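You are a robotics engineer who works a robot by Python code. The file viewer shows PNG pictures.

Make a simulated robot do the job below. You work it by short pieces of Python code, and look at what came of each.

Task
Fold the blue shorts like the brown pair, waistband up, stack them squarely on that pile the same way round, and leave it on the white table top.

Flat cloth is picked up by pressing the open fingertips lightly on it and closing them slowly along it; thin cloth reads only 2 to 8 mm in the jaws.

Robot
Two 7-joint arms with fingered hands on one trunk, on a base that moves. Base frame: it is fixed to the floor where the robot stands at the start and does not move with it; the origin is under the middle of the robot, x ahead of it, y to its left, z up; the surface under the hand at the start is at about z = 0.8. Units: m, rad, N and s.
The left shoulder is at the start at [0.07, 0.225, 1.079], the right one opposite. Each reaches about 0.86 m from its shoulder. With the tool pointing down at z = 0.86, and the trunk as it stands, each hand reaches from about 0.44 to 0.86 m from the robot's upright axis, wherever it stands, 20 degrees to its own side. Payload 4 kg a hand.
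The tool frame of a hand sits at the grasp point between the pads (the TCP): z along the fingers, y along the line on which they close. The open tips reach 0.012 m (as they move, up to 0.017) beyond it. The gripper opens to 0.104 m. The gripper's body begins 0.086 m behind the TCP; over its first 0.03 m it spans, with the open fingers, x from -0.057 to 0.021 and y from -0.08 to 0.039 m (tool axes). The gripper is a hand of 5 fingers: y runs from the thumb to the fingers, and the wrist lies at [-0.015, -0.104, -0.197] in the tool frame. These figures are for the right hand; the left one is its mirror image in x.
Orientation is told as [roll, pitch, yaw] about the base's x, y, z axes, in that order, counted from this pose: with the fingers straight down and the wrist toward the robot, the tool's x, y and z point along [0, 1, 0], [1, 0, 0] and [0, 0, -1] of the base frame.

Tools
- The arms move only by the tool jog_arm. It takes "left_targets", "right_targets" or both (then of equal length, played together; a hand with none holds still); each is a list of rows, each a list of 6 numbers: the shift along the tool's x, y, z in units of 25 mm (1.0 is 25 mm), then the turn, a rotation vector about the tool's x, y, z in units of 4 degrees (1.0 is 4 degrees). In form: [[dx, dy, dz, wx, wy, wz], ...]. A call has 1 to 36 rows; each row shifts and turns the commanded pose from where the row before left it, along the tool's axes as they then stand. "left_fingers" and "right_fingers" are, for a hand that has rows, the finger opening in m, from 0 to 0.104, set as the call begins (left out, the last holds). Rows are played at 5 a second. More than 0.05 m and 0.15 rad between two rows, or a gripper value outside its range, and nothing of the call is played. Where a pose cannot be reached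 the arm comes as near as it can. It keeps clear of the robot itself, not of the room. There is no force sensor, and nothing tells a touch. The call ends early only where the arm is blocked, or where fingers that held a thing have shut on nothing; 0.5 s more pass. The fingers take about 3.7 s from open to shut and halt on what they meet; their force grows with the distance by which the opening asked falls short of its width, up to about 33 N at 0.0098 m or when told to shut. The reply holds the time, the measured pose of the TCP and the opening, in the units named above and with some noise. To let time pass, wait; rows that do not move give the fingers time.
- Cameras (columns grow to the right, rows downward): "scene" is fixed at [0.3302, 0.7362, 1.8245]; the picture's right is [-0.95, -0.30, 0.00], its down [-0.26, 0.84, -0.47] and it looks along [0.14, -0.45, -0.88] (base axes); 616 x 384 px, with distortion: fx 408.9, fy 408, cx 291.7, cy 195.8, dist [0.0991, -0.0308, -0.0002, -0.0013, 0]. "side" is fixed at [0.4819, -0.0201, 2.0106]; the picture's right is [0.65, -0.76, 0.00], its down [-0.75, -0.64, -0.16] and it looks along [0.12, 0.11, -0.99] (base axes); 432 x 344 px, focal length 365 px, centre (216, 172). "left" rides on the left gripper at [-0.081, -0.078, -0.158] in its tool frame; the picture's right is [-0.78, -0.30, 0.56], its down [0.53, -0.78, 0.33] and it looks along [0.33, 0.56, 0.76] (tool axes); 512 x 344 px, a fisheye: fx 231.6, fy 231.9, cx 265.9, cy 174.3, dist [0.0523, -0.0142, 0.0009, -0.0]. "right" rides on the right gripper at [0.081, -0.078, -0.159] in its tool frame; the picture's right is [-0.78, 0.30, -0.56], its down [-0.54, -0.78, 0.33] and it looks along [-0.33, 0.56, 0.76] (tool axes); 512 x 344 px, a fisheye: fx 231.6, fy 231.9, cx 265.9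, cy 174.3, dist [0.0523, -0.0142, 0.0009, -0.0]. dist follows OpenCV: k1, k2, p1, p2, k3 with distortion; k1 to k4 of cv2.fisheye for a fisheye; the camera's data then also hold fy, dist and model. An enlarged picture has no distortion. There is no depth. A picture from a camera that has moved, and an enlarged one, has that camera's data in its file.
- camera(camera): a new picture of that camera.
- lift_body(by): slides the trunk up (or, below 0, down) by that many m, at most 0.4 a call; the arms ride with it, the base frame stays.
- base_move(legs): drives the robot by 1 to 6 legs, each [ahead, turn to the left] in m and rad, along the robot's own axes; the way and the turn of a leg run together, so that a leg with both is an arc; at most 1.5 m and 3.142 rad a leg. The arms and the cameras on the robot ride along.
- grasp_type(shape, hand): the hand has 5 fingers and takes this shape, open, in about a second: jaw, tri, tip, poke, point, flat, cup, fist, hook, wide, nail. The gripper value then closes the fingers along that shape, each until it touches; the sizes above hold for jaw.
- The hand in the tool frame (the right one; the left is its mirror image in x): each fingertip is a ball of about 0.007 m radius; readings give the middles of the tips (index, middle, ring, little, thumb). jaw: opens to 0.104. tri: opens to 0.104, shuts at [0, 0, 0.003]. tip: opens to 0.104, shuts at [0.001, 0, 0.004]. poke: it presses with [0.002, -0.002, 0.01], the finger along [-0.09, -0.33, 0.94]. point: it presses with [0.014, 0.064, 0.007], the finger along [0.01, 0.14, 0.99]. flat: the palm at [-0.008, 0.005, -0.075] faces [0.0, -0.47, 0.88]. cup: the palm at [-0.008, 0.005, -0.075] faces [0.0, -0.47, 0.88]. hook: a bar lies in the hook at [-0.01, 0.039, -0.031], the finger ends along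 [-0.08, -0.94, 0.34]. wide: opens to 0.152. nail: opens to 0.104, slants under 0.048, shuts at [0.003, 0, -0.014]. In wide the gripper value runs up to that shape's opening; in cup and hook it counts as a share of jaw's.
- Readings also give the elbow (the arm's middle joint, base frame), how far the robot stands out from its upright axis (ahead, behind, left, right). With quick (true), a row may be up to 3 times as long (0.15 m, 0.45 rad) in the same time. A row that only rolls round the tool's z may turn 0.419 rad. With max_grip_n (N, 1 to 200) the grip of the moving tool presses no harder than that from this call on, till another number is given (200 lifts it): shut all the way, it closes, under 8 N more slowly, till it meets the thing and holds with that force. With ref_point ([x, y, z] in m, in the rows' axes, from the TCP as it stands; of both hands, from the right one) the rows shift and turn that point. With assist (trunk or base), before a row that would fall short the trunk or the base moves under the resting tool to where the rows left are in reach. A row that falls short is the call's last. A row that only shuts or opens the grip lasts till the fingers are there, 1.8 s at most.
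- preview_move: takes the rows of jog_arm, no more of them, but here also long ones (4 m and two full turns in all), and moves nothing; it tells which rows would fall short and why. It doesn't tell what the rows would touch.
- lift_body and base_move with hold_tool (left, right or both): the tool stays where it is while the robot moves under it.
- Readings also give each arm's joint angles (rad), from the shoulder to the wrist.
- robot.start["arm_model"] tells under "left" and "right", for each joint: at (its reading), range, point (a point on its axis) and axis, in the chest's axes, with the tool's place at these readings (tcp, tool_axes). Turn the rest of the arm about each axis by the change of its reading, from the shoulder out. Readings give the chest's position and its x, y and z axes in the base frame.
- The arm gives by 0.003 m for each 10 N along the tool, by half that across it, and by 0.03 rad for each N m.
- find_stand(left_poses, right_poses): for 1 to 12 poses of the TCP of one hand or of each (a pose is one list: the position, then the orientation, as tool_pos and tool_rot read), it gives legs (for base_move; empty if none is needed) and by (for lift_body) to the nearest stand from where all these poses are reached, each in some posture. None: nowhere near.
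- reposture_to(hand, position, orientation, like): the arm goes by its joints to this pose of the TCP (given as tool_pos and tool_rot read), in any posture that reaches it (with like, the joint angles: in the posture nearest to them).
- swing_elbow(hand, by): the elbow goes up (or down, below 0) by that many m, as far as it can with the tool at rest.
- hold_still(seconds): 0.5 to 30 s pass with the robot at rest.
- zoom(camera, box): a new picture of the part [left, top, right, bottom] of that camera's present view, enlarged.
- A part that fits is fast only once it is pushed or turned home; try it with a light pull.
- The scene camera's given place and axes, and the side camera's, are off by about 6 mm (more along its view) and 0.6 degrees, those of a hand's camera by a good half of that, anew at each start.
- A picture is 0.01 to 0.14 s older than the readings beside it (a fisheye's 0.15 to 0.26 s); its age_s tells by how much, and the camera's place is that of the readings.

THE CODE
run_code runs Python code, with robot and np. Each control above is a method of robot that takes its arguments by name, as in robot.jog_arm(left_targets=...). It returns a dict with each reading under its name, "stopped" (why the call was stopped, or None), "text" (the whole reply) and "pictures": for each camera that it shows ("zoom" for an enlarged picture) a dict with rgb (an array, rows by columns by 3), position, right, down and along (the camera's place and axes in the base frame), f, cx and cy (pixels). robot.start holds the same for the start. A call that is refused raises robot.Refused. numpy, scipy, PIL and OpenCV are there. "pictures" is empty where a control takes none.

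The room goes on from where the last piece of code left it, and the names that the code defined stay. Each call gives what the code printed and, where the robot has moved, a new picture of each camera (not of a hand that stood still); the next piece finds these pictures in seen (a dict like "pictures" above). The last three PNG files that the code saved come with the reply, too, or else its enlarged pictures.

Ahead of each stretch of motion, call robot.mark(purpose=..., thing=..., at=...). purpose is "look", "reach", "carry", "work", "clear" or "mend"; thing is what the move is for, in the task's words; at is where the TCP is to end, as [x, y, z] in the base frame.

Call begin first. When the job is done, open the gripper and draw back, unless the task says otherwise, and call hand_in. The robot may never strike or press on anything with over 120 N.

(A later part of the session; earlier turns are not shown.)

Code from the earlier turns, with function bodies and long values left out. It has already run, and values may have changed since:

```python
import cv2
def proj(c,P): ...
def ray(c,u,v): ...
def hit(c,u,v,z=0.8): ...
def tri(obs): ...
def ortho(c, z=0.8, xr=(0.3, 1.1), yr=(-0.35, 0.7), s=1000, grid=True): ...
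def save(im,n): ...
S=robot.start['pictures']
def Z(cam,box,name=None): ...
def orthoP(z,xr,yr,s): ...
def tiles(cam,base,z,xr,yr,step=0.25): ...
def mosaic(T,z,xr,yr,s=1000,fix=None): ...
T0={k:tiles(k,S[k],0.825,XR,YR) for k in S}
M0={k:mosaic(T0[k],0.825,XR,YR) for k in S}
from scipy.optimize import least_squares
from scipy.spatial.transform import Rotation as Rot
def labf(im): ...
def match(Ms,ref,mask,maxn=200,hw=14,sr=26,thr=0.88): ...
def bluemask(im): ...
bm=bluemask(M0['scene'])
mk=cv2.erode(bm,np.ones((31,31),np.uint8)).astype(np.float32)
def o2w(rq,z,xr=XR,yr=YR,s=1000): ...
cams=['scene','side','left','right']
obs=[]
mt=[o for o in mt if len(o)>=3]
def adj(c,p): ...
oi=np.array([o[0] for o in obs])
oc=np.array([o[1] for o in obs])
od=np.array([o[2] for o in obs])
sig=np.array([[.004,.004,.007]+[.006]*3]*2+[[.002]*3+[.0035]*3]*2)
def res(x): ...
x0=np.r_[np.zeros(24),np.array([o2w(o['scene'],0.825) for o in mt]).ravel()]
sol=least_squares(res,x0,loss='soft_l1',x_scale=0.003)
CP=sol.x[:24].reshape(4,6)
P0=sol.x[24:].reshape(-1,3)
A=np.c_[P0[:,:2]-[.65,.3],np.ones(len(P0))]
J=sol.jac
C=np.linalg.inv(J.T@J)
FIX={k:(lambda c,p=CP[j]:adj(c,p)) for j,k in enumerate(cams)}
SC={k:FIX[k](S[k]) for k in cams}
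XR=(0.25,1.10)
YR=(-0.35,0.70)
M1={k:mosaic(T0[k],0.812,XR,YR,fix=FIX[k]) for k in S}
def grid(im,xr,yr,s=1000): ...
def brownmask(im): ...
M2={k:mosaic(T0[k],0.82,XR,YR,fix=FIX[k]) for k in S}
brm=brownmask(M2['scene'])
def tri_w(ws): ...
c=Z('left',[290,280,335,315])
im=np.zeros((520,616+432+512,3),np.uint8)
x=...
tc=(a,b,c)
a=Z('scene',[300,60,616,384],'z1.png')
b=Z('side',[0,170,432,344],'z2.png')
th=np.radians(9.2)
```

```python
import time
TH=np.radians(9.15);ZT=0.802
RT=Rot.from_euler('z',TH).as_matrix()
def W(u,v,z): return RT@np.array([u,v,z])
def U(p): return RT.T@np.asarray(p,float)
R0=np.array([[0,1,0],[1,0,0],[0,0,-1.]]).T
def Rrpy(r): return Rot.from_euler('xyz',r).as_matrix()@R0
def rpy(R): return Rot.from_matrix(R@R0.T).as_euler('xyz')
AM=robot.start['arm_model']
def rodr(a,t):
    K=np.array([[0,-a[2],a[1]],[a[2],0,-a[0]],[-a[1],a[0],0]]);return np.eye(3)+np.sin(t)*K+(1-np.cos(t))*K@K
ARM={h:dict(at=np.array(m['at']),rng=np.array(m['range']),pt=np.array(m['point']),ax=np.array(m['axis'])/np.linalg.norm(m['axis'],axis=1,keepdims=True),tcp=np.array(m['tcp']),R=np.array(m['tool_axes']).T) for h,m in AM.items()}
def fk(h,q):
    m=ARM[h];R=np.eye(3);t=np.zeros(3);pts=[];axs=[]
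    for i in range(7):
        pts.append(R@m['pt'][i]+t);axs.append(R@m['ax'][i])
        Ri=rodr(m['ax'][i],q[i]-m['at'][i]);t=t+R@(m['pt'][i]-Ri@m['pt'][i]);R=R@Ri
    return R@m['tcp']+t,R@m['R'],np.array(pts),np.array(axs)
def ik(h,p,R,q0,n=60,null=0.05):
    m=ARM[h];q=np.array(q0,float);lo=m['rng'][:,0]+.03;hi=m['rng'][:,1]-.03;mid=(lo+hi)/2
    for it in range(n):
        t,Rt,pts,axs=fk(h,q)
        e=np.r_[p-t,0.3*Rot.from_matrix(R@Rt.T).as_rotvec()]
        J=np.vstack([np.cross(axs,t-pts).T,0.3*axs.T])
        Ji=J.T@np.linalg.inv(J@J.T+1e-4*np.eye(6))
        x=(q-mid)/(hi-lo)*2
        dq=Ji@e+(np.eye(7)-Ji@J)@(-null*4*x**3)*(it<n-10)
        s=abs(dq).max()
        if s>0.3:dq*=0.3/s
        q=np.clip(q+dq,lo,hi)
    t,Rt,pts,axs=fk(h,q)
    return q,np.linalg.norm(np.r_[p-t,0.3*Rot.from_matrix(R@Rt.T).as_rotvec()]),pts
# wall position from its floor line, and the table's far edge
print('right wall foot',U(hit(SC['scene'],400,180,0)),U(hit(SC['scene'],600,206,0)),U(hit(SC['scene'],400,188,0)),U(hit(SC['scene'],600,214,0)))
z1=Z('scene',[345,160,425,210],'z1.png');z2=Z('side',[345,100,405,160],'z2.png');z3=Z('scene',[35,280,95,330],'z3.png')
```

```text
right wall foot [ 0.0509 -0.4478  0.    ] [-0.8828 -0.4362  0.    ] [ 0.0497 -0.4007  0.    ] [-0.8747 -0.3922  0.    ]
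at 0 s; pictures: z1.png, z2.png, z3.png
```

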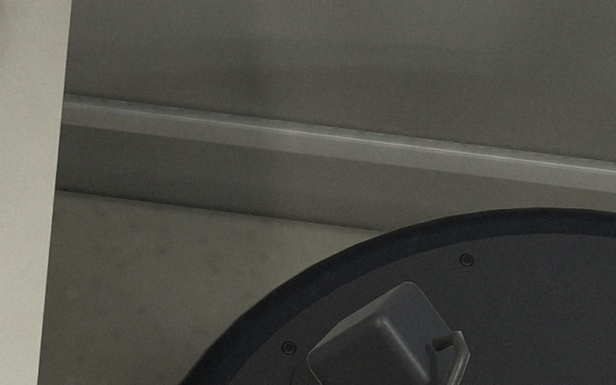

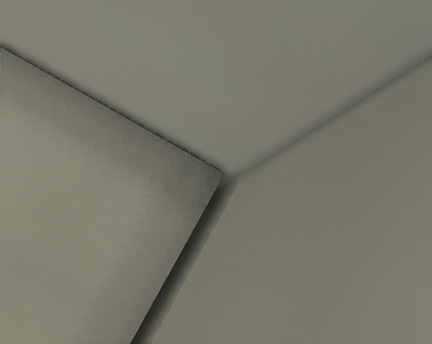

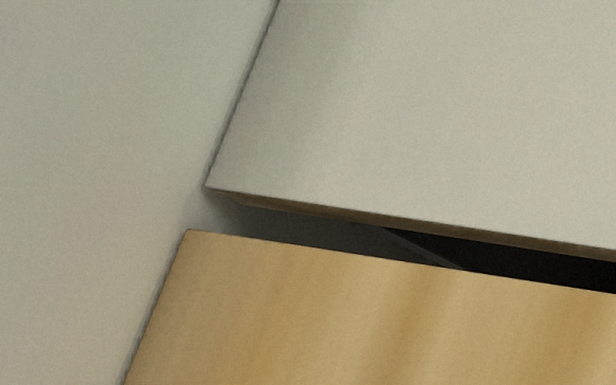

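```python
z4=Z('scene',[130,0,200,60],'z1.png')
c2=FIX['side'](z2)
print('table corner',U(hit(c2,223,172,ZT)),U(hit(FIX['scene'](z3),205,187,ZT)), U(hit(FIX['scene'](z3),188,229,ZT)))
print('skirt foot',U(hit(FIX['scene'](z1),60,190,0)),U(hit(FIX['scene'](z1),370,231,0)))
for z in (0.76,0.78,0.8,0.85): print(z,U(hit(c2,240,175,z)))
print(U(c2['position']),U(hit(c2,420,63,1.0)))
# table-aligned mosaics
def orthoT(z,ur,vr,s):
    P=orthoP(z,ur,vr,s);return P@RT.T
def tilesT(cam,base,z,ur,vr,step=0.25):
    out=[];h,w=base['rgb'].shape[:2]
    for x in np.arange(ur[0],ur[1]-1e-6,step):
        for y in np.arange(vr[0],vr[1]-1e-6,step):
            P=np.array([W(x+a*step,y+b*step,z) for a in (0,.5,1) for b in (0,.5,1)])
            uv=proj(base,P); lo=np.maximum(uv.min(0)-4,0); hi=np.minimum(uv.max(0)+4,[w,h])
            if (hi-lo).min()<12: continue
            try: out.append(((x,y,step),Z(cam,[lo[0],lo[1],hi[0],hi[1]])))
            except robot.Refused as e: pass
    return out
def mosaicT(T,z,ur,vr,s=1000,fix=None):
    Q=orthoP(z,ur,vr,s);P=Q@RT.T; im=np.zeros(P.shape,np.uint8); best=np.full(P.shape[:2],1e9)
    for (x,y,st),c in T:
        if fix: c=fix(c)
        uv=proj(c,P).astype(np.float32); h,w=c['rgb'].shape[:2]
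        ok=(uv[...,0]>=0)&(uv[...,0]<w-1)&(uv[...,1]>=0)&(uv[...,1]<h-1)&(((P-c['position'])@c['along'])>0)
        d=np.maximum(abs(Q[...,0]-x-st/2),abs(Q[...,1]-y-st/2))
        m=ok&(d<best); best[m]=d[m]
        im[m]=cv2.remap(c['rgb'],uv[...,0],uv[...,1],cv2.INTER_LINEAR)[m]
    return im
UR=(0.33,1.08);VR=(-0.42,0.58)
def top(cam,z=0.812,ur=UR,vr=VR,s=1000,step=0.25,g=True):
    T=tilesT(cam,SC[cam],z,ur,vr,step);im=mosaicT(T,z,ur,vr,s,FIX[cam])
    return grid(im,ur,vr,s) if g else im
A0=top('scene',g=False);B0=top('side',g=False)
save(grid(A0,UR,VR),'o1.png');save(grid(B0,UR,VR),'o2.png')
m=bluemask(B0)
for v in np.arange(0.005,0.48,0.02):
    q=int((VR[1]-v)*1000);r=np.where(m[:,q])[0]
    if len(r): a,b=UR[1]-r.min()/1000,UR[1]-r.max()/1000;print('%.3f far %.3f near %.3f mid %.4f'%(v,a,b,(a+b)/2))
```

```text
table corner [ 1.0558 -0.3829  0.802 ] [1.0552 0.5172 0.802 ] [1.0551 0.5305 0.802 ]
skirt foot [ 0.289  -0.3853  0.    ] [ 0.0843 -0.384   0.    ]
0.76 [ 1.0799 -0.4027  0.76  ]
0.78 [ 1.0702 -0.3978  0.78  ]
0.8 [ 1.0604 -0.3929  0.8   ]
0.85 [ 1.036  -0.3806  0.85  ]
[ 0.4725 -0.0966  2.0043] [ 1.0616 -0.3942  1.    ]
0.005 far 1.019 near 0.397 mid 0.7080
0.025 far 1.018 near 0.398 mid 0.7080
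0.045 far 1.016 near 0.400 mid 0.7080
0.065 far 1.014 near 0.402 mid 0.7080
0.085 far 1.012 near 0.403 mid 0.7075
0.105 far 1.010 near 0.405 mid 0.7075
0.125 far 1.008 near 0.407 mid 0.7075
0.145 far 1.006 near 0.409 mid 0.7075
0.165 far 1.003 near 0.412 mid 0.7075
0.185 far 0.989 near 0.426 mid 0.7075
0.205 far 0.988 near 0.427 mid 0.7075
0.225 far 0.976 near 0.429 mid 0.7025
0.245 far 0.981 near 0.434 mid 0.7075
0.265 far 0.977 near 0.439 mid 0.7080
0.285 far 0.971 near 0.445 mid 0.7080
0.305 far 0.964 near 0.451 mid 0.7075
0.325 far 0.957 near 0.467 mid 0.7120
0.345 far 0.949 near 0.468 mid 0.7085
0.365 far 0.940 near 0.477 mid 0.7085
0.385 far 0.930 near 0.487 mid 0.7085
0.405 far 0.919 near 0.498 mid 0.7085
0.425 far 0.907 near 0.509 mid 0.7080
0.445 far 0.904 near 0.514 mid 0.7090
0.465 far 0.904 near 0.516 mid 0.7100
at 0 s; pictures: z1.png, o1.png, o2.png
```

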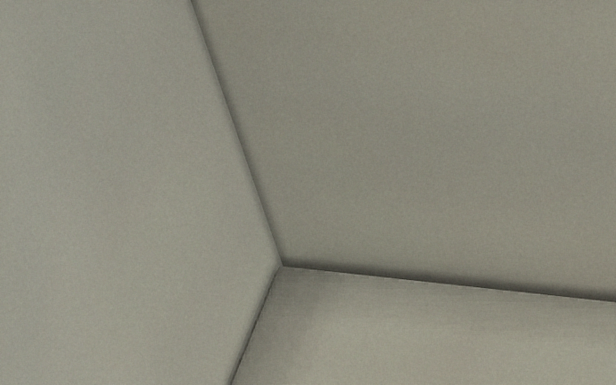

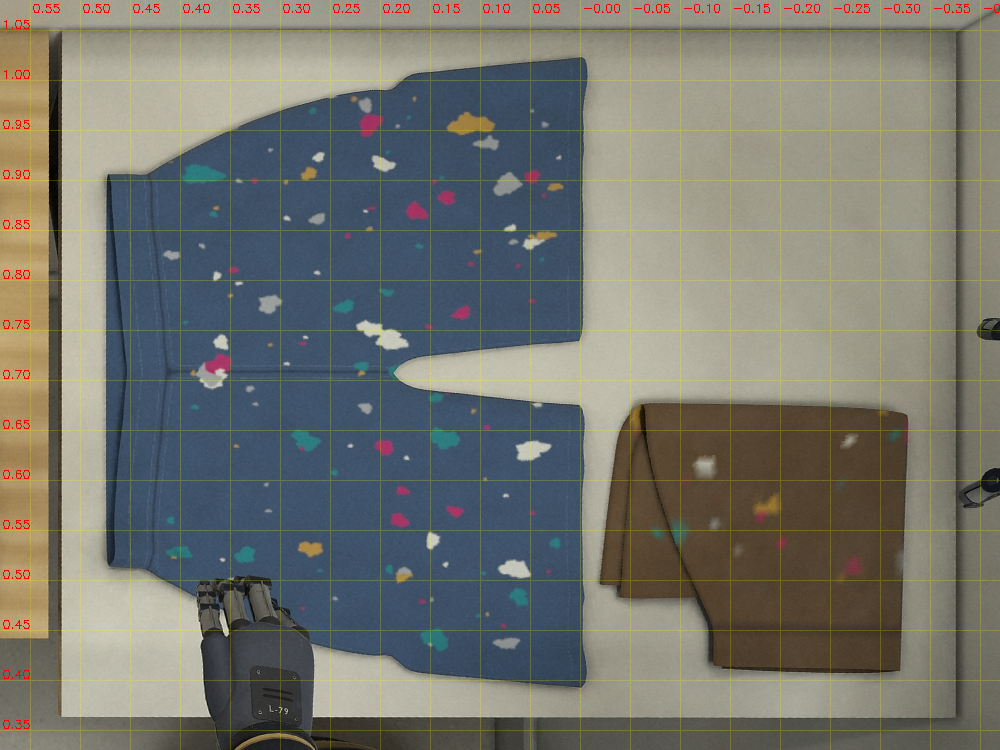

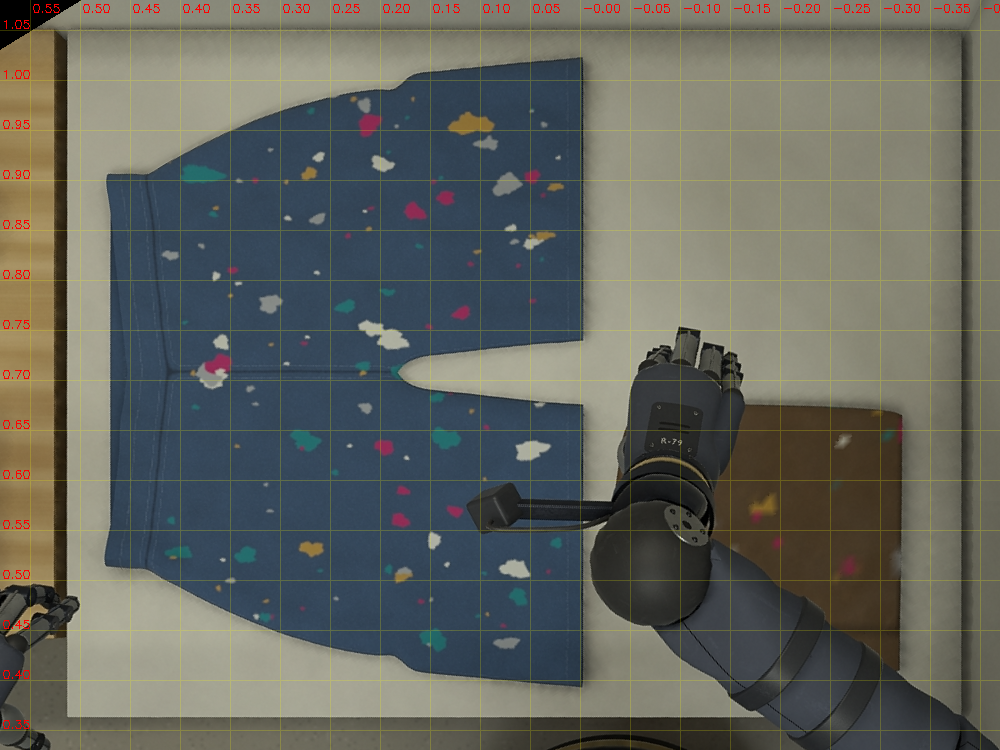

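```python
z1=Z('scene',[200,300,360,384],'z1.png');z2=Z('left',[280,130,512,344],'z2.png');z3=Z('scene',[420,40,616,240],'z3.png')
```

```text
at 0 s; pictures: z1.png, z2.png, z3.png
```

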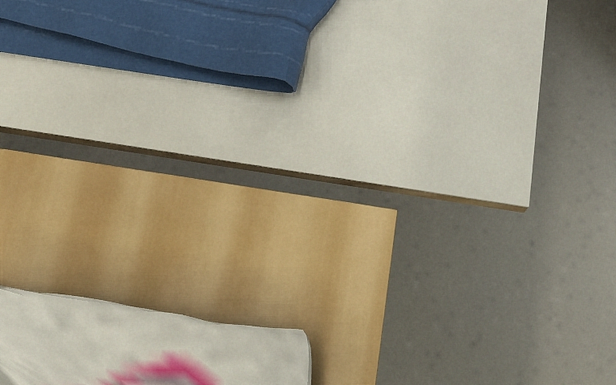

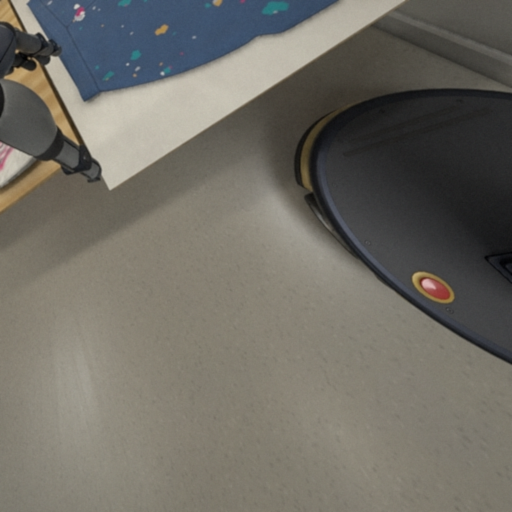

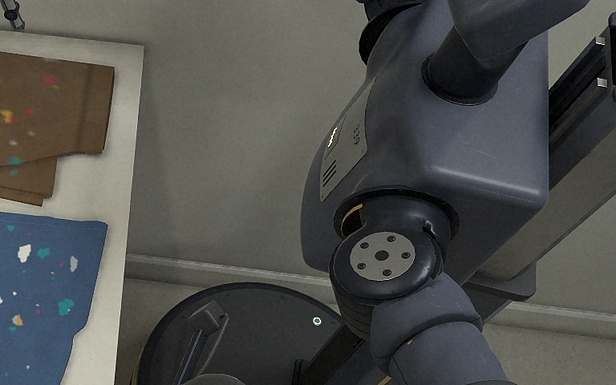

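```python
c=FIX['scene'](z3)
def hity(c,u,v,y):
    o,d=ray(c,u,v);return o+d*(y-o[1])/d[1]
print('emblem',hity(c,334,137,0),'front silhouette',hity(c,303,200,0.0),hity(c,303,230,0.1),hity(c,312,262,0.14))
def Rt(yaw=0,pitch=0,roll=0):
    # degrees, table frame; pitch>0: fingers lean the way tool y points; roll about tool y
    return Rot.from_euler('z',yaw,degrees=True).as_matrix()@Rot.from_euler('y',-pitch,degrees=True).as_matrix()@Rot.from_euler('x',roll,degrees=True).as_matrix()@R0
rng=np.random.default_rng(0)
def solve(h,p,R,stand,q0=None,tries=8):
    ub,vb,hd,zc=stand;Rb=Rot.from_euler('z',hd,degrees=True).as_matrix();o=np.array([ub,vb,zc])
    pc=Rb.T@(np.array(p)-o);Rc=Rb.T@R;out=[]
    m=ARM[h]
    seeds=([q0] if q0 is not None else [m['at']]+[rng.uniform(m['rng'][:,0],m['rng'][:,1])*0.7 for _ in range(tries)])
    for s in seeds:
        q,e,pts=ik(h,pc,Rc,s)
        marg=np.minimum(q-m['rng'][:,0],m['rng'][:,1]-q).min()
        out.append((e,marg,q,pts@Rb.T+o))
    out.sort(key=lambda a:(a[0]>0.001,-a[1] if a[0]<=0.001 else a[0]))
    return out
for stand in [(0.18,0.2,0,1.08),(0.21,0.2,0,1.08),(0.21,0.2,0,1.18),(0.2,0.2,15,1.1),(0.2,0.15,20,1.1),(0.24,0.22,0,1.2)]:
    print(stand)
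    for h,p,R in [('right',(0.995,0.045,0.816),Rt()),('left',(0.885,0.425,0.816),Rt()),('right',(0.71,0.045,1.08),Rt(0,20)),('right',(0.43,0.045,0.84),Rt(0,30)),('left',(0.55,0.425,0.84),Rt(0,30))]:
        e,marg,q,pts=solve(h,p,R,stand)[0];print('  ',h,p,round(e,4),round(marg,2),q.round(2),pts[3].round(2))
```

```text
emblem [0.1398 0.     1.037 ] front silhouette [0.1342 0.     0.9029] [0.1429 0.1    0.9704] [0.1246 0.14   0.9649]
(0.18, 0.2, 0, 1.08)
   right (0.995, 0.045, 0.816) 0.0052 0.18 [ 1.36 -0.09  0.05  0.22 -0.12 -0.93  0.1 ] [0.58 0.   1.03]
   left (0.885, 0.425, 0.816) 0.0 0.88 [ 1.23  0.62 -1.2   1.29  0.87 -1.13  0.68] [0.52 0.6  0.99]
   right (0.71, 0.045, 1.08) 0.0 0.34 [ 2.02  0.87 -1.55  2.17 -2.09  1.45 -1.81] [ 0.46 -0.26  1.18]
   right (0.43, 0.045, 0.84) 0.1516 0.03 [-1.12 -0.12 -0.4   2.48 -0.41 -0.35 -0.02] [-0.04  0.02  0.92]
   left (0.55, 0.425, 0.84) 0.169 0.03 [ 0.31  1.44 -1.13  2.48 -0.44 -1.34  1.61] [0.28 0.75 1.03]
(0.21, 0.2, 0, 1.08)
   right (0.995, 0.045, 0.816) 0.0 0.6 [ 1.3   0.2  -1.04  0.68  0.77 -1.05  0.45] [ 0.6  -0.07  1.  ]
   left (0.885, 0.425, 0.816) 0.0 0.84 [ 1.2   0.69 -1.19  1.45  0.84 -1.17  0.76] [0.53 0.62 0.99]
   right (0.71, 0.045, 1.08) 0.0 0.25 [ 2.04  0.89 -1.52  2.26 -2.05  1.5  -1.76] [ 0.48 -0.27  1.18]
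   right (0.43, 0.045, 0.84) 0.1787 0.03 [-0.51  1.03 -1.39  2.48 -1.5  -1.5   1.3 ] [ 0.19 -0.3   0.92]
   left (0.55, 0.425, 0.84) 0.2165 0.03 [ 0.46  1.57 -1.44  2.48 -0.6  -1.37  1.71] [0.29 0.75 1.06]
(0.21, 0.2, 0, 1.18)
   right (0.995, 0.045, 0.816) 0.0 0.36 [ 1.14  0.   -0.5   0.39  0.31 -0.85  0.24] [ 0.59 -0.02  1.06]
   left (0.885, 0.425, 0.816) 0.0 0.94 [ 0.92  0.59 -0.99  1.33  0.63 -1.06  0.67] [0.51 0.59 1.02]
   right (0.71, 0.045, 1.08) 0.0 0.13 [ 1.79  0.92 -1.61  2.38 -2.37  1.48 -1.63] [ 0.49 -0.28  1.23]
   right (0.43, 0.045, 0.84) 0.0208 0.03 [ 0.05  0.93 -1.8   2.48 -1.31 -1.71  1.59] [ 0.29 -0.28  0.97]
   left (0.55, 0.425, 0.84) 0.0163 0.03 [-0.07  1.21 -1.11  2.48 -0.85 -1.25  1.69] [0.28 0.73 1.05]
(0.2, 0.2, 15, 1.1)
   right (0.995, 0.045, 0.816) 0.0 0.96 [ 1.22  0.69 -1.18  1.06  0.87 -1.05  0.68] [ 0.62 -0.12  1.02]
   left (0.885, 0.425, 0.816) 0.0 0.6 [ 1.2   0.19 -1.11  1.02  0.76 -1.1   0.51] [0.49 0.56 0.99]
   right (0.71, 0.045, 1.08) 0.0 0.07 [ 1.89  1.25 -1.33  2.45 -2.08  1.68 -1.81] [ 0.52 -0.27  1.14]
   right (0.43, 0.045, 0.84) 0.115 0.03 [-0.69  1.   -1.37  2.48 -1.69 -1.68  1.51] [ 0.28 -0.29  0.95]
   left (0.55, 0.425, 0.84) 0.0735 0.03 [ 0.52  1.04 -1.27  2.48  2.8   1.27 -1.82] [0.23 0.73 0.94]
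(0.2, 0.15, 20, 1.1)
   right (0.995, 0.045, 0.816) 0.0 0.83 [ 1.08  0.7  -0.94  1.15  0.7  -1.18  0.72] [ 0.63 -0.14  0.99]
   left (0.885, 0.425, 0.816) 0.0 0.52 [ 1.25  0.12 -1.14  0.84  0.87 -1.02  0.34] [0.48 0.51 1.  ]
   right (0.71, 0.045, 1.08) 0.0 0.04 [ 2.    1.18 -1.44  2.47 -2.07  1.78 -1.66] [ 0.57 -0.27  1.16]
   right (0.43, 0.045, 0.84) 0.0856 0.03 [-0.74  0.69 -1.33  2.48 -1.77 -1.64  1.34] [ 0.24 -0.28  0.9 ]
   left (0.55, 0.425, 0.84) 0.0303 0.03 [-0.19  0.54 -0.28  2.48  0.13 -1.    0.37] [0.1  0.53 0.82]
(0.24, 0.22, 0, 1.2)
   right (0.995, 0.045, 0.816) 0.0 0.65 [ 1.07  0.25 -0.99  0.74  0.64 -0.89  0.5 ] [ 0.6  -0.07  1.05]
   left (0.885, 0.425, 0.816) 0.0 0.91 [ 0.82  0.59 -0.96  1.45  0.53 -1.1   0.75] [0.52 0.62 1.01]
   right (0.71, 0.045, 1.08) 0.0074 0.03 [ 0.66  0.47 -0.4   2.48  0.29 -1.98  0.67] [ 0.51 -0.15  0.98]
   right (0.43, 0.045, 0.84) 0.0 0.06 [-0.53  1.   -1.29  2.46 -1.49 -1.41  1.68] [ 0.22 -0.27  1.03]
   left (0.55, 0.425, 0.84) 0.0 0.04 [-0.1   1.12 -1.24  2.48 -1.   -1.32  1.69] [0.3  0.73 1.04]
at 0 s; pictures: none, as the robot has not moved
```

```python
from scipy.spatial.transform import Slerp
def follow(h,keys,q,verbose=True,n=6):
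    # keys: list of (p,R,stand)
    worst=0
    for (p0,Ra,s0),(p1,Rb_,s1) in zip(keys[:-1],keys[1:]):
        sl=Slerp([0,1],Rot.from_matrix([Ra,Rb_]))
        for t in np.linspace(0,1,n+1)[1:]:
            e,marg,q,pts=solve(h,(1-t)*np.array(p0)+t*np.array(p1),sl(t).as_matrix(),(1-t)*np.array(s0)+t*np.array(s1),q0=q)[0];worst=max(worst,e)
        if verbose:print('  ',h,np.round(p1,3),'err %.4f marg %.2f'%(e,marg),q.round(2),'elbow',pts[3].round(2))
    return q,worst
for SA,SB in [((0.225,0.2,3,1.18),(0.025,0.19,3,1.18)),((0.22,0.2,3,1.14),(0.0,0.19,3,1.14))]:
    print(SA)
    Rb=Rot.from_euler('z',SA[2],degrees=True).as_matrix();o=np.array([SA[0],SA[1],SA[3]])
    for h,v,ug,ht,ue in[('right',0.045,0.995,0.26,0.43),('left',0.425,0.885,0.14,0.55)]:
        keys=[(o+Rb@ARM[h]['tcp'],Rb@ARM[h]['R'],SA),((ug,v,0.87),Rt(),SA),((ug,v,0.816),Rt(),SA),((0.81,v,0.81+ht),Rt(0,10),SA),((0.81+SB[0]-SA[0],v,0.81+ht),Rt(0,10),SB),((ue,v,0.84),Rt(0,35),SB),((ue-0.05,v,0.92),Rt(0,20),SB)]
        follow(h,keys,ARM[h]['at'])
```

```text
(0.225, 0.2, 3, 1.18)
   right [0.995 0.045 0.87 ] err 0.0000 marg 0.63 [ 1.46  0.38 -1.77  0.87 -1.94  0.8  -2.37] elbow [ 0.62 -0.11  1.14]
   right [0.995 0.045 0.816] err 0.0000 marg 0.62 [ 1.37  0.33 -1.78  0.76 -1.96  0.71 -2.38] elbow [ 0.62 -0.09  1.11]
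   right [0.81  0.045 1.07 ] err 0.0000 marg 0.50 [ 1.79  0.88 -1.62  2.02 -2.17  1.33 -1.87] elbow [ 0.54 -0.25  1.23]
   right [0.61  0.045 1.07 ] err 0.0000 marg 0.50 [ 1.8   0.85 -1.64  2.01 -2.17  1.33 -1.84] elbow [ 0.35 -0.25  1.23]
   right [0.43  0.045 0.84 ] err 0.1269 marg 0.03 [ 1.64  0.04 -2.54  2.44 -2.83  1.98 -0.17] elbow [ 0.44 -0.01  1.19]
   right [0.38  0.045 0.92 ] err 0.1451 marg 0.03 [ 1.89  0.44 -2.54  2.48 -2.83  1.85 -0.56] elbow [ 0.41 -0.15  1.26]
   left [0.885 0.425 0.87 ] err 0.0000 marg 0.85 [ 1.04  0.6  -1.08  1.43  0.71 -1.16  0.71] elbow [0.52 0.61 1.05]
   left [0.885 0.425 0.816] err 0.0000 marg 0.92 [ 0.91  0.54 -1.    1.35  0.61 -1.08  0.67] elbow [0.51 0.6  1.01]
   left [0.81  0.425 0.95 ] err 0.0000 marg 0.57 [ 1.03  0.84 -1.06  1.95  0.61 -1.28  0.96] elbow [0.48 0.67 1.07]
   left [0.61  0.425 0.95 ] err 0.0000 marg 0.57 [ 1.03  0.87 -1.06  1.94  0.63 -1.26  0.95] elbow [0.27 0.67 1.07]
   left [0.55  0.425 0.84 ] err 0.0000 marg 0.44 [ 0.01  0.65 -0.48  2.08 -0.34 -0.77  0.97] elbow [0.09 0.61 0.91]
   left [0.5   0.425 0.92 ] err 0.0000 marg 0.13 [ 0.33  0.93 -0.62  2.38  0.19 -1.28  0.98] elbow [0.15 0.68 0.99]
(0.22, 0.2, 3, 1.14)
   right [0.995 0.045 0.87 ] err 0.0000 marg 0.59 [ 1.52  0.39 -1.75  0.88 -1.91  0.86 -2.41] elbow [ 0.62 -0.11  1.12]
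   right [0.995 0.045 0.816] err 0.0000 marg 0.60 [ 1.43  0.35 -1.76  0.8  -1.93  0.77 -2.4 ] elbow [ 0.62 -0.1   1.09]
   right [0.81  0.045 1.07 ] err 0.0000 marg 0.55 [ 1.88  0.86 -1.61  1.96 -2.07  1.35 -1.93] elbow [ 0.53 -0.25  1.21]
   right [0.59  0.045 1.07 ] err 0.0000 marg 0.56 [ 1.89  0.83 -1.62  1.96 -2.07  1.36 -1.9 ] elbow [ 0.32 -0.25  1.21]
   right [0.43  0.045 0.84 ] err 0.0856 marg 0.03 [ 1.78  0.16 -2.54  2.48 -2.83  1.93 -0.3 ] elbow [ 0.41 -0.05  1.19]
   right [0.38  0.045 0.92 ] err 0.1538 marg 0.03 [ 1.77  0.86 -2.22  2.48 -2.83  1.77 -1.07] elbow [ 0.32 -0.26  1.17]
   left [0.885 0.425 0.87 ] err 0.0000 marg 0.80 [ 1.15  0.61 -1.12  1.44  0.79 -1.2   0.72] elbow [0.53 0.62 1.03]
   left [0.885 0.425 0.816] err 0.0000 marg 0.87 [ 1.01  0.57 -1.05  1.38  0.68 -1.14  0.69] elbow [0.52 0.6  1.  ]
   left [0.81  0.425 0.95 ] err 0.0000 marg 0.57 [ 1.19  0.86 -1.13  1.94  0.72 -1.31  0.97] elbow [0.48 0.68 1.06]
   left [0.59  0.425 0.95 ] err 0.0000 marg 0.58 [ 1.18  0.88 -1.12  1.94  0.73 -1.29  0.95] elbow [0.26 0.67 1.06]
   left [0.55  0.425 0.84 ] err 0.0000 marg 0.42 [ 0.15  0.67 -0.5   2.1  -0.2  -0.86  0.91] elbow [0.1  0.62 0.88]
   left [0.5   0.425 0.92 ] err 0.0000 marg 0.17 [ 0.61  0.97 -0.75  2.34  0.34 -1.32  1.03] elbow [0.17 0.69 0.99]
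at 0 s; pictures: none, as the robot has not moved
```

```python
SA=(0.225,0.2,3,1.18);SB=(0.015,0.19,3,1.18)
def handpts(h,p,R):
    sx=1 if h=='right' else -1
    L=np.array([[0,0,0],[0.006,0.074,0.011],[-0.045,0.07,0],[0,-0.068,0.01],[-0.058,0.074,-0.08],[0.024,0.074,-0.08],[0,-0.08,-0.086],[0.1,-0.08,-0.16]])*[sx,1,1]
    return p+L@R.T
def world(h,q,stand):
    Rb=Rot.from_euler('z',stand[2],degrees=True).as_matrix();o=np.array([stand[0],stand[1],stand[3]])
    t,R,pts,_=fk(h,q);return Rb@t+o,Rb@R,pts@Rb.T+o
for tgt in [(0.96,0.045,0.93),(0.9,0.045,0.98),(0.85,0.06,1.0)]:
    e,marg,qg,pts=solve('right',tgt,Rt(),SA,q0=[1.1,0.5,-1.0,1.0,0.7,-1,0.6])[0]
    print(tgt,qg.round(2),e)
    p0=world('right',ARM['right']['at'],SA)[0]
    for t in np.linspace(0,1,9):
        p,R,pts=world('right',(1-t)*ARM['right']['at']+t*qg,SA);hp=handpts('right',p,R)
        print('   ',p.round(3),'umax %.3f zmin %.3f'%(hp[:,0].max(),hp[:,2].min()),'dev %.3f'%np.linalg.norm(p-((1-t)*p0+t*np.array(tgt))),pts[3].round(2))
```

```text
(0.96, 0.045, 0.93) [ 1.22  0.47 -1.08  1.18  0.76 -1.22  0.69] 2.478201519136204e-16
    [0.834 0.246 1.218] umax 0.911 zmin 1.207 dev 0.000 [ 0.59 -0.04  1.35]
    [0.81  0.341 1.219] umax 0.904 zmin 1.173 dev 0.132 [ 0.61 -0.06  1.32]
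    [0.811 0.393 1.278] umax 0.904 zmin 1.198 dev 0.243 [ 0.62 -0.07  1.28]
    [0.861 0.38  1.344] umax 0.916 zmin 1.226 dev 0.314 [ 0.62 -0.08  1.25]
    [0.947 0.311 1.362] umax 0.964 zmin 1.252 dev 0.336 [ 0.63 -0.09  1.21]
    [1.028 0.216 1.304] umax 1.044 zmin 1.159 dev 0.305 [ 0.63 -0.1   1.18]
    [1.064 0.129 1.185] umax 1.101 zmin 1.108 dev 0.230 [ 0.62 -0.12  1.15]
    [1.038 0.07  1.046] umax 1.107 zmin 1.012 dev 0.123 [ 0.61 -0.13  1.11]
    [0.96  0.045 0.93 ] umax 1.034 zmin 0.919 dev 0.000 [ 0.6  -0.14  1.08]
(0.9, 0.045, 0.98) [ 1.32  0.64 -1.2   1.52  0.86 -1.35  0.87] 1.5569801790403082e-16
    [0.834 0.246 1.218] umax 0.911 zmin 1.207 dev 0.000 [ 0.59 -0.04  1.35]
    [0.803 0.339 1.219] umax 0.897 zmin 1.172 dev 0.129 [ 0.6  -0.06  1.32]
    [0.794 0.388 1.279] umax 0.887 zmin 1.197 dev 0.234 [ 0.61 -0.08  1.29]
    [0.834 0.373 1.348] umax 0.895 zmin 1.230 dev 0.299 [ 0.62 -0.1   1.26]
    [0.911 0.306 1.368] umax 0.923 zmin 1.259 dev 0.317 [ 0.62 -0.12  1.23]
    [0.984 0.217 1.316] umax 0.995 zmin 1.171 dev 0.286 [ 0.62 -0.14  1.2 ]
    [1.013 0.136 1.206] umax 1.047 zmin 1.136 dev 0.215 [ 0.61 -0.15  1.17]
    [0.982 0.079 1.081] umax 1.051 zmin 1.045 dev 0.115 [ 0.6  -0.17  1.14]
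    [0.9   0.045 0.98 ] umax 0.974 zmin 0.969 dev 0.000 [ 0.58 -0.19  1.12]
(0.85, 0.06, 1.0) [ 1.39  0.71 -1.28  1.74  0.91 -1.43  1.03] 3.0732162450493825e-16
    [0.834 0.246 1.218] umax 0.911 zmin 1.207 dev 0.000 [ 0.59 -0.04  1.35]
    [0.797 0.34  1.218] umax 0.891 zmin 1.171 dev 0.126 [ 0.6  -0.07  1.32]
    [0.78  0.388 1.278] umax 0.872 zmin 1.194 dev 0.228 [ 0.61 -0.09  1.29]
    [0.812 0.376 1.346] umax 0.878 zmin 1.230 dev 0.291 [ 0.61 -0.11  1.26]
    [0.881 0.315 1.367] umax 0.891 zmin 1.255 dev 0.306 [ 0.61 -0.13  1.24]
    [0.947 0.233 1.316] umax 0.962 zmin 1.175 dev 0.276 [ 0.61 -0.15  1.21]
    [0.971 0.158 1.212] umax 1.001 zmin 1.149 dev 0.207 [ 0.6  -0.17  1.18]
    [0.935 0.101 1.094] umax 1.005 zmin 1.058 dev 0.111 [ 0.59 -0.19  1.16]
    [0.85 0.06 1.  ] umax 0.924 zmin 0.989 dev 0.000 [ 0.58 -0.21  1.14]
at 0 s; pictures: none, as the robot has not moved
```

```python
def branches(h,p,R,stand,n=14):
    m=ARM[h];best={}
    ub,vb,hd,zc=stand;Rb=Rot.from_euler('z',hd,degrees=True).as_matrix();o=np.array([ub,vb,zc])
    pc=Rb.T@(np.array(p)-o);Rc=Rb.T@R
    for i in range(n):
        s=np.array([rng.uniform(0,1.8),rng.uniform(0,1.6),rng.uniform(-1.9,0),1.5,rng.uniform(-1,2),-1,rng.uniform(-1,2)])
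        q,e,pts=ik(h,pc,Rc,s,n=40,null=0.0 if i%2 else 0.05)
        if e>0.002: continue
        for fl in (0,1):
            qq=q.copy()
            if fl: qq[4]+=np.pi;qq[5]*=-1;qq[6]+=np.pi;qq[[4,6]]=(qq[[4,6]]+np.pi)%(2*np.pi)-np.pi
            marg=np.minimum(qq-m['rng'][:,0],m['rng'][:,1]-qq).min();k=(int(np.sign(qq[5])),int(np.sign(qq[4])) if qq[5]>0 else 0)
            if marg>0 and(k not in best or marg>best[k][0]):best[k]=(round(marg,2),qq.round(2),(pts[3]@Rb.T+o).round(2))
    return best
for st in [(-0.05,0.19,3,1.08),(-0.12,0.19,3,1.08),(-0.12,0.19,3,1.02)]:
    for pt in (20,35):
        print(st,pt,branches('right',(0.43,0.045,0.84),Rt(0,pt),st))
st=(0.03,0.19,3,1.2)
for nm,p,R in[('f2 grasp',(0.68,0.45,0.82),Rt(90)),('f2 end',(0.68,-0.03,0.85),Rt(90,25)),('carry',(0.68,0.19,0.82),Rt(90)),('carry',(0.68,0.19,1.12),Rt(60)),('carry end',(0.66,-0.28,0.84),Rt(0))]:
    print(nm,branches('right',p,R,st))
```

```text
(-0.05, 0.19, 3, 1.08) 20 {(-1, 0): (np.float64(0.07), array([ 0.54,  0.79, -0.85,  2.44,  0.08, -1.6 ,  1.11]), array([ 0.18, -0.25,  0.88]))}
(-0.05, 0.19, 3, 1.08) 35 {(-1, 0): (np.float64(0.05), array([ 0.35,  0.81, -0.9 ,  2.47, -0.37, -1.42,  1.19]), array([ 0.14, -0.25,  0.86])), (1, 1): (np.float64(0.05), array([ 0.35,  0.81, -0.9 ,  2.47,  2.77,  1.42, -1.96]), array([ 0.14, -0.25,  0.86]))}
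(-0.12, 0.19, 3, 1.08) 20 {(-1, 0): (np.float64(0.3), array([ 0.34,  0.36, -0.4 ,  2.22, -0.02, -1.51,  0.56]), array([ 0.09, -0.13,  0.79])), (1, -1): (np.float64(0.02), array([ 1.33,  0.91, -1.62,  2.22, -2.84,  1.35, -1.59]), array([ 0.19, -0.27,  1.03]))}
(-0.12, 0.19, 3, 1.08) 35 {(-1, 0): (np.float64(0.25), array([ 0.03, -0.  , -0.17,  2.26, -0.24, -1.06,  0.19]), array([-0.01, -0.02,  0.75]))}
(-0.12, 0.19, 3, 1.02) 20 {(-1, 0): (np.float64(0.26), array([ 0.98,  0.83, -1.01,  2.26,  0.37, -1.55,  1.18]), array([ 0.17, -0.25,  0.9 ])), (1, -1): (np.float64(0.14), array([ 1.12,  0.88, -1.18,  2.26, -2.73,  1.51, -1.86]), array([ 0.18, -0.26,  0.93]))}
(-0.12, 0.19, 3, 1.02) 35 {(-1, 0): (np.float64(0.17), array([ 0.8 ,  0.85, -1.02,  2.34, -0.04, -1.45,  1.24]), array([ 0.15, -0.26,  0.87]))}
f2 grasp {}
f2 end {}
carry {(-1, 0): (np.float64(0.56), array([ 1.24,  0.16, -1.47,  0.61,  1.98, -1.07, -1.29]), array([ 0.42, -0.05,  1.09])), (1, -1): (np.float64(0.56), array([ 1.24,  0.16, -1.47,  0.61, -1.17,  1.07,  1.85]), array([ 0.42, -0.05,  1.09]))}
carry {(-1, 0): (np.float64(0.72), array([ 1.59,  0.36, -1.21,  1.17,  1.57, -1.28, -0.2 ]), array([ 0.43, -0.11,  1.21])), (1, -1): (np.float64(0.09), array([ 1.42,  0.26, -0.84,  1.17, -1.87,  1.49,  2.91]), array([ 0.44, -0.08,  1.16]))}
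carry end {(-1, 0): (np.float64(1.22), array([ 0.85,  1.12, -1.03,  1.26,  1.21, -0.73,  0.19]), array([ 0.25, -0.31,  1.1 ])), (1, -1): (np.float64(0.07), array([ 0.93,  1.14, -1.14,  1.26, -1.89,  0.7 , -2.93]), array([ 0.26, -0.32,  1.11]))}
at 0 s; pictures: none, as the robot has not moved
```

```python
ST={'r':robot.start,'cmd':{}}
def pose(h,r=None):
    r=r or ST['r'];return U(r[h+'_tool_pos']),RT.T@Rrpy(r[h+'_tool_rot'])
def stand(r=None):
    r=r or ST['r'];x,y,hd=r['robot x, y, heading'];p=U([x,y,0]);return (p[0],p[1],np.degrees(hd-TH),r['chest position'][2])
def ypr(R):
    a=Rot.from_matrix(R@R0.T).as_euler('ZYX',degrees=True);return np.array([a[0],-a[1],a[2]])
def show(r,hands=('left','right')):
    ST['r']=r
    print('t',r['time'],'stopped',r['stopped'],'stand',np.round(stand(),3))
    for h in hands:
        p,R=pose(h);print(' ',h,p.round(4),'ypr',ypr(R).round(1),'open',r[h+'_opening'],'q',np.round(r[h+'_joint angles'],2),'elb',U(r[h+'_elbow']).round(2))
def moved(r): ST['cmd']={};show(r);return r
def cur(h): return ST['cmd'].get(h) or pose(h)
def rows(h,path):
    p,R=cur(h);out=[]
    for p1,R1 in path:
        p1=np.array(p1,float)
        out.append(list(R.T@(p1-p)/0.025)+list(Rot.from_matrix(R.T@R1).as_rotvec(degrees=True)/4));p,R=p1,R1
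    return [[float(x) for x in r] for r in out]
def jog(left=None,right=None,lf=None,rf=None,preview=False,**kw):
    a={}
    if left is not None:a['left_targets']=rows('left',left)
    if right is not None:a['right_targets']=rows('right',right)
    if preview: 
        t=robot.preview_move(**a)['text'];print(t);return t
    if lf is not None:a['left_fingers']=lf
    if rf is not None:a['right_fingers']=rf
    r=robot.jog_arm(**a,**kw)
    for h,pa in(('left',left),('right',right)):
        if pa is not None:
            if r['stopped']: ST['cmd'].pop(h,None)
            else: ST['cmd'][h]=(np.array(pa[-1][0],float),pa[-1][1])
    show(r,[h for h,pa in(('left',left),('right',right)) if pa is not None]);return r
from scipy.interpolate import CubicSpline
from scipy.spatial.transform import RotationSpline
def spline(h,keys,n,ts=None,ease=True):
    ks=[cur(h)]+[(np.array(p,float),R) for p,R in keys]
    P=np.array([k[0] for k in ks]);Rs=Rot.from_matrix([k[1] for k in ks])
    if ts is None:
        d=np.linalg.norm(np.diff(P,axis=0),axis=1)+0.15*(Rs[:-1].inv()*Rs[1:]).magnitude()+1e-6;ts=np.r_[0,np.cumsum(d)]/d.sum()
    else: ts=np.r_[0,ts]
    s=np.arange(1,n+1)/n
    if ease: s=0.5*s+0.5*(3*s**2-2*s**3)
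    s=np.clip(s,0,1)*ts[-1]
    from scipy.interpolate import PchipInterpolator
    pp=PchipInterpolator(ts,P)(s);rr=Slerp(ts,Rs)(s).as_matrix()
    return list(zip(pp,rr))
def mark(purpose,thing,p): robot.mark(purpose=purpose,thing=thing,at=[float(x) for x in W(*p)])
mark('reach','blue shorts',(0.995,0.045,0.816))
moved(robot.lift_body(by=0.10))
x,y,hd=ST['r']['robot x, y, heading'];g=W(0.23,0.2,0);a=np.arctan2(g[1]-y,g[0]-x);d=np.hypot(g[1]-y,g[0]-x)
r=moved(robot.base_move(legs=[[0,float(a-hd)],[float(d),0],[0,float(TH+np.radians(2)-a)]]))
print(r['text'])
```

```text
t 1.8 stopped None stand [ 0.002  0.001 -8.978  1.179]
  left [0.4201 0.4194 1.1331] ypr [-9.2 -0.   0. ] open 0.1036 q [ 1.08  2.1  -0.76  2.09  1.88 -1.11  0.14] elb [0.02 0.52 1.27]
  right [ 0.6058 -0.0827  1.2154] ypr [-9.2 -0.   0. ] open 0.1037 q [ 2.1   0.18 -1.64  1.24 -1.65  1.45 -2.06] elb [ 0.31 -0.31  1.35]
t 8.1 stopped None stand [0.233 0.201 1.622 1.179]
  left [0.5678 0.6908 1.1331] ypr [ 1.6 -0.   0. ] open 0.1036 q [ 1.07  2.1  -0.76  2.1   1.88 -1.11  0.14] elb [0.16 0.71 1.27]
  right [0.8429 0.2324 1.2165] ypr [ 1.6 -0.   0. ] open 0.1037 q [ 2.11  0.18 -1.64  1.25 -1.65  1.45 -2.06] elb [ 0.59 -0.05  1.35]
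time: 8.1
left_tool_pos: [0.4507, 0.7723, 1.1331]
left_tool_rot: [0.0, 0.0, 0.187]
left_opening: 0.1036
left_shape: jaw
left_fingertips: [[-0.0065, 0.0575, 0.0033], [0.0111, 0.0587, 0.0045], [0.0288, 0.06, -0.0001], [0.0429, 0.0575, -0.0196], [-0.0001, -0.0594, 0.002]]
left_joint angles: [1.073, 2.103, -0.763, 2.096, 1.885, -1.114, 0.143]
left_elbow: [0.044, 0.731, 1.267]
right_tool_pos: [0.7952, 0.3635, 1.2165]
right_tool_rot: [0.0, 0.0, 0.187]
right_opening: 0.1037
right_shape: jaw
right_fingertips: [[0.0056, 0.0581, 0.0027], [-0.0107, 0.0588, 0.0039], [-0.0273, 0.0591, 0.0001], [-0.0427, 0.0569, -0.0188], [0.0007, -0.0588, 0.0024]]
right_joint angles: [2.107, 0.175, -1.639, 1.246, -1.646, 1.454, -2.061]
right_elbow: [0.594, 0.043, 1.346]
trunk travel left (down, up): [-0.674, 0.266]
robot x, y, heading: [0.1976, 0.2355, 0.188]
stands out: [0.69, 0.27, 0.59, 0.33]
chest position: [0.1984, 0.2361, 1.1794]
chest axes: [[0.9826, 0.186, 0.0001], [-0.186, 0.9826, -0.0006], [-0.0002, 0.0006, 1.0]]
at 8 s; pictures: scene, right, left, side
```

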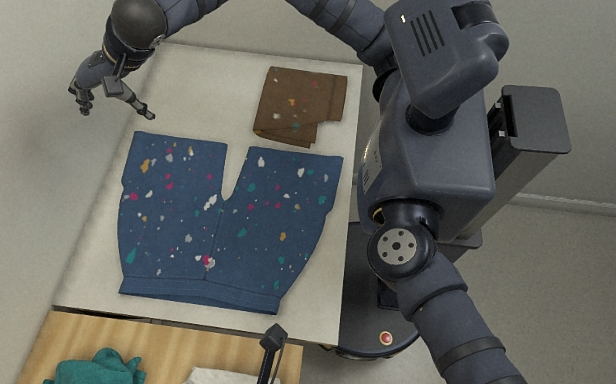

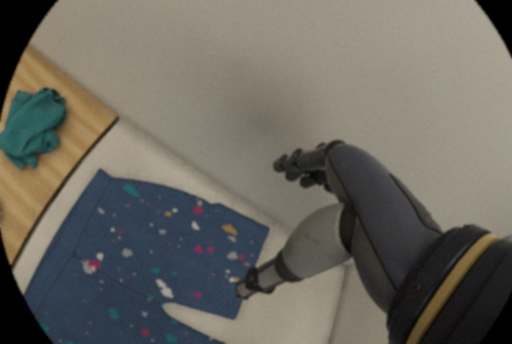

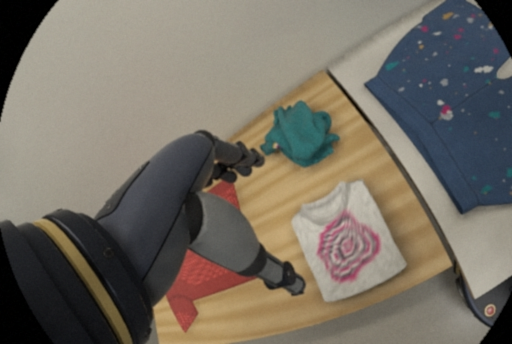

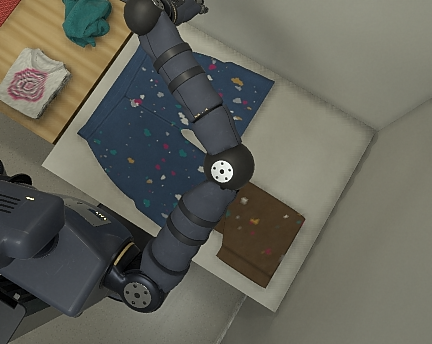

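```python
VIEWS=[]
def keepview(h):
    c=robot.camera(camera=h)['pictures'][h];VIEWS.append((h,c,tiles(h,c,0.812,(0.3,1.05),(-0.35,0.65))))
keepview('left');keepview('right')
tgt=(0.82,0.06,1.0)
e,marg,qg,pts=solve('right',tgt,Rt(),stand(),q0=[1.1,0.5,-1.0,1.0,0.7,-1,0.6])[0];print(qg,e)
try:
    r=moved(robot.reposture_to(hand='right',position=[float(x) for x in W(*tgt)],orientation=[float(x) for x in rpy(RT@Rt())],like=[float(x) for x in qg]))
except robot.Refused as ex: print('refused',ex)
```

```text
[ 1.4138  0.7419 -1.3154  1.8695  0.9219 -1.46    1.1156] 5.714768683046566e-16
t 13.2 stopped None stand [0.233 0.201 1.622 1.18 ]
  left [0.5678 0.6903 1.1334] ypr [ 1.6 -0.   0. ] open 0.1036 q [ 1.07  2.1  -0.77  2.1   1.88 -1.11  0.14] elb [0.16 0.71 1.27]
  right [0.8203 0.0602 0.9995] ypr [-0.2  0.3  0.2] open 0.1037 q [ 1.38  0.74 -1.28  1.88  0.9  -1.48  1.11] elb [ 0.57 -0.22  1.14]
at 13 s; pictures: scene, right, side, 115_zoom.png, 116_zoom.png, 117_zoom.png
```

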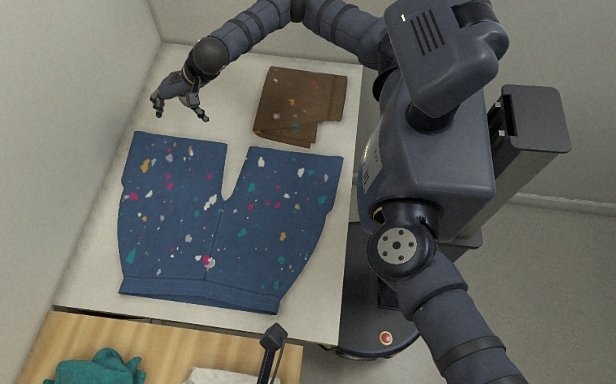

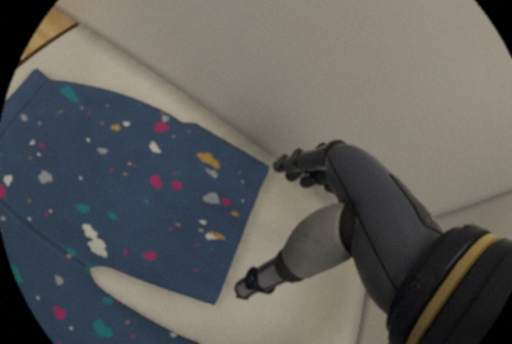

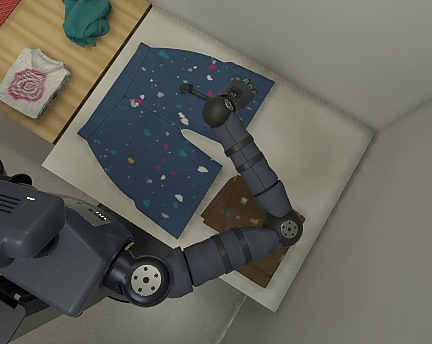

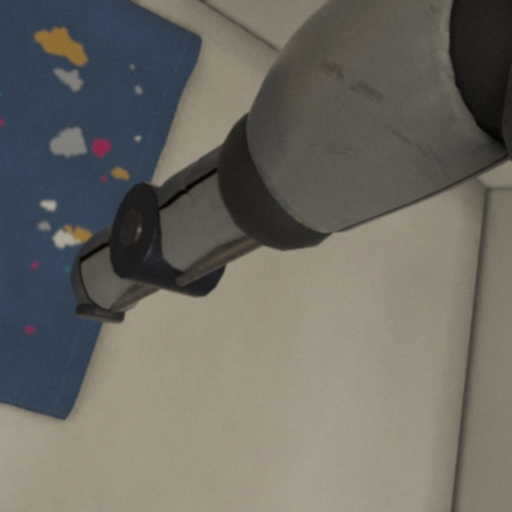

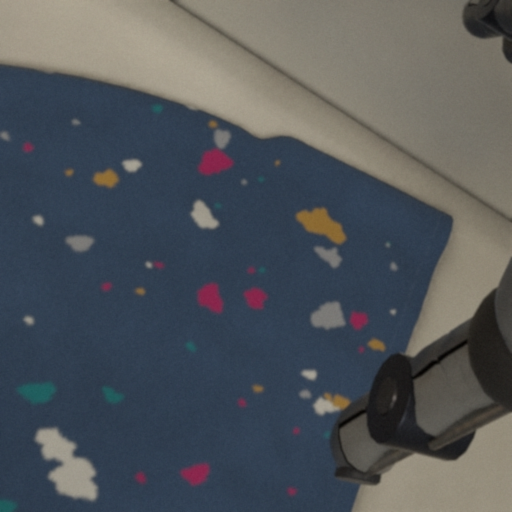

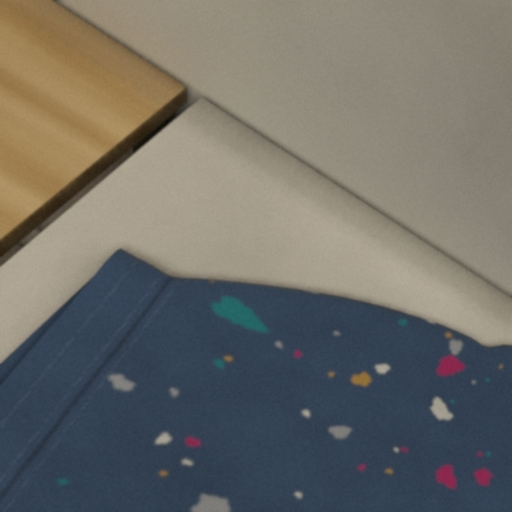

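```python
keepview('right')
L=spline('left',[((0.865,0.425,0.865),Rt())],15);Rr=spline('right',[((0.972,0.05,0.865),Rt())],15)
jog(L,Rr,preview=True)
r=jog(L,Rr,lf=0.048,rf=0.048)
print(r['left_fingertips'],r['right_fingertips'])
keepview('left');keepview('right')
Z('scene',[80,80,200,170],'z1.png');Z('side',[215,20,315,110],'z2.png');Z('scene',[60,230,200,330],'z3.png')
```

```text
every row is in reach
left fingertips at the last pose, as now bent (base frame): [[0.845, 0.561, 0.862], [0.843, 0.578, 0.861], [0.841, 0.594, 0.865], [0.836, 0.609, 0.884], [0.728, 0.548, 0.863]]
right fingertips at the last pose, as now bent (base frame): [[1.007, 0.219, 0.862], [1.011, 0.202, 0.861], [1.014, 0.186, 0.865], [1.014, 0.171, 0.884], [0.893, 0.194, 0.863]]
t 16.6 stopped None stand [0.233 0.201 1.622 1.179]
  left [0.8658 0.4247 0.8641] ypr [ 0.1 -0.1  0. ] open 0.0482 q [ 0.9   0.65 -0.92  1.58  0.63 -1.25  0.72] elb [0.51 0.62 1.02]
  right [0.9717 0.0509 0.8644] ypr [-0.  -0.4  0.1] open 0.0478 q [ 1.24  0.42 -1.32  1.06  0.83 -1.02  0.76] elb [ 0.61 -0.13  1.08]
[[-0.0057, 0.0317, 0.0035], [0.0113, 0.0308, 0.0043], [0.0265, 0.0322, -0.0003], [0.0418, 0.0339, -0.0118], [0.0005, -0.0319, 0.003]] [[0.0063, 0.0312, 0.0035], [-0.0117, 0.0311, 0.0043], [-0.0271, 0.0315, 0.0008], [-0.0415, 0.0328, -0.0124], [0.0001, -0.0308, 0.0037]]
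at 17 s; pictures: scene, right, left, side, z1.png, z2.png, z3.png
```

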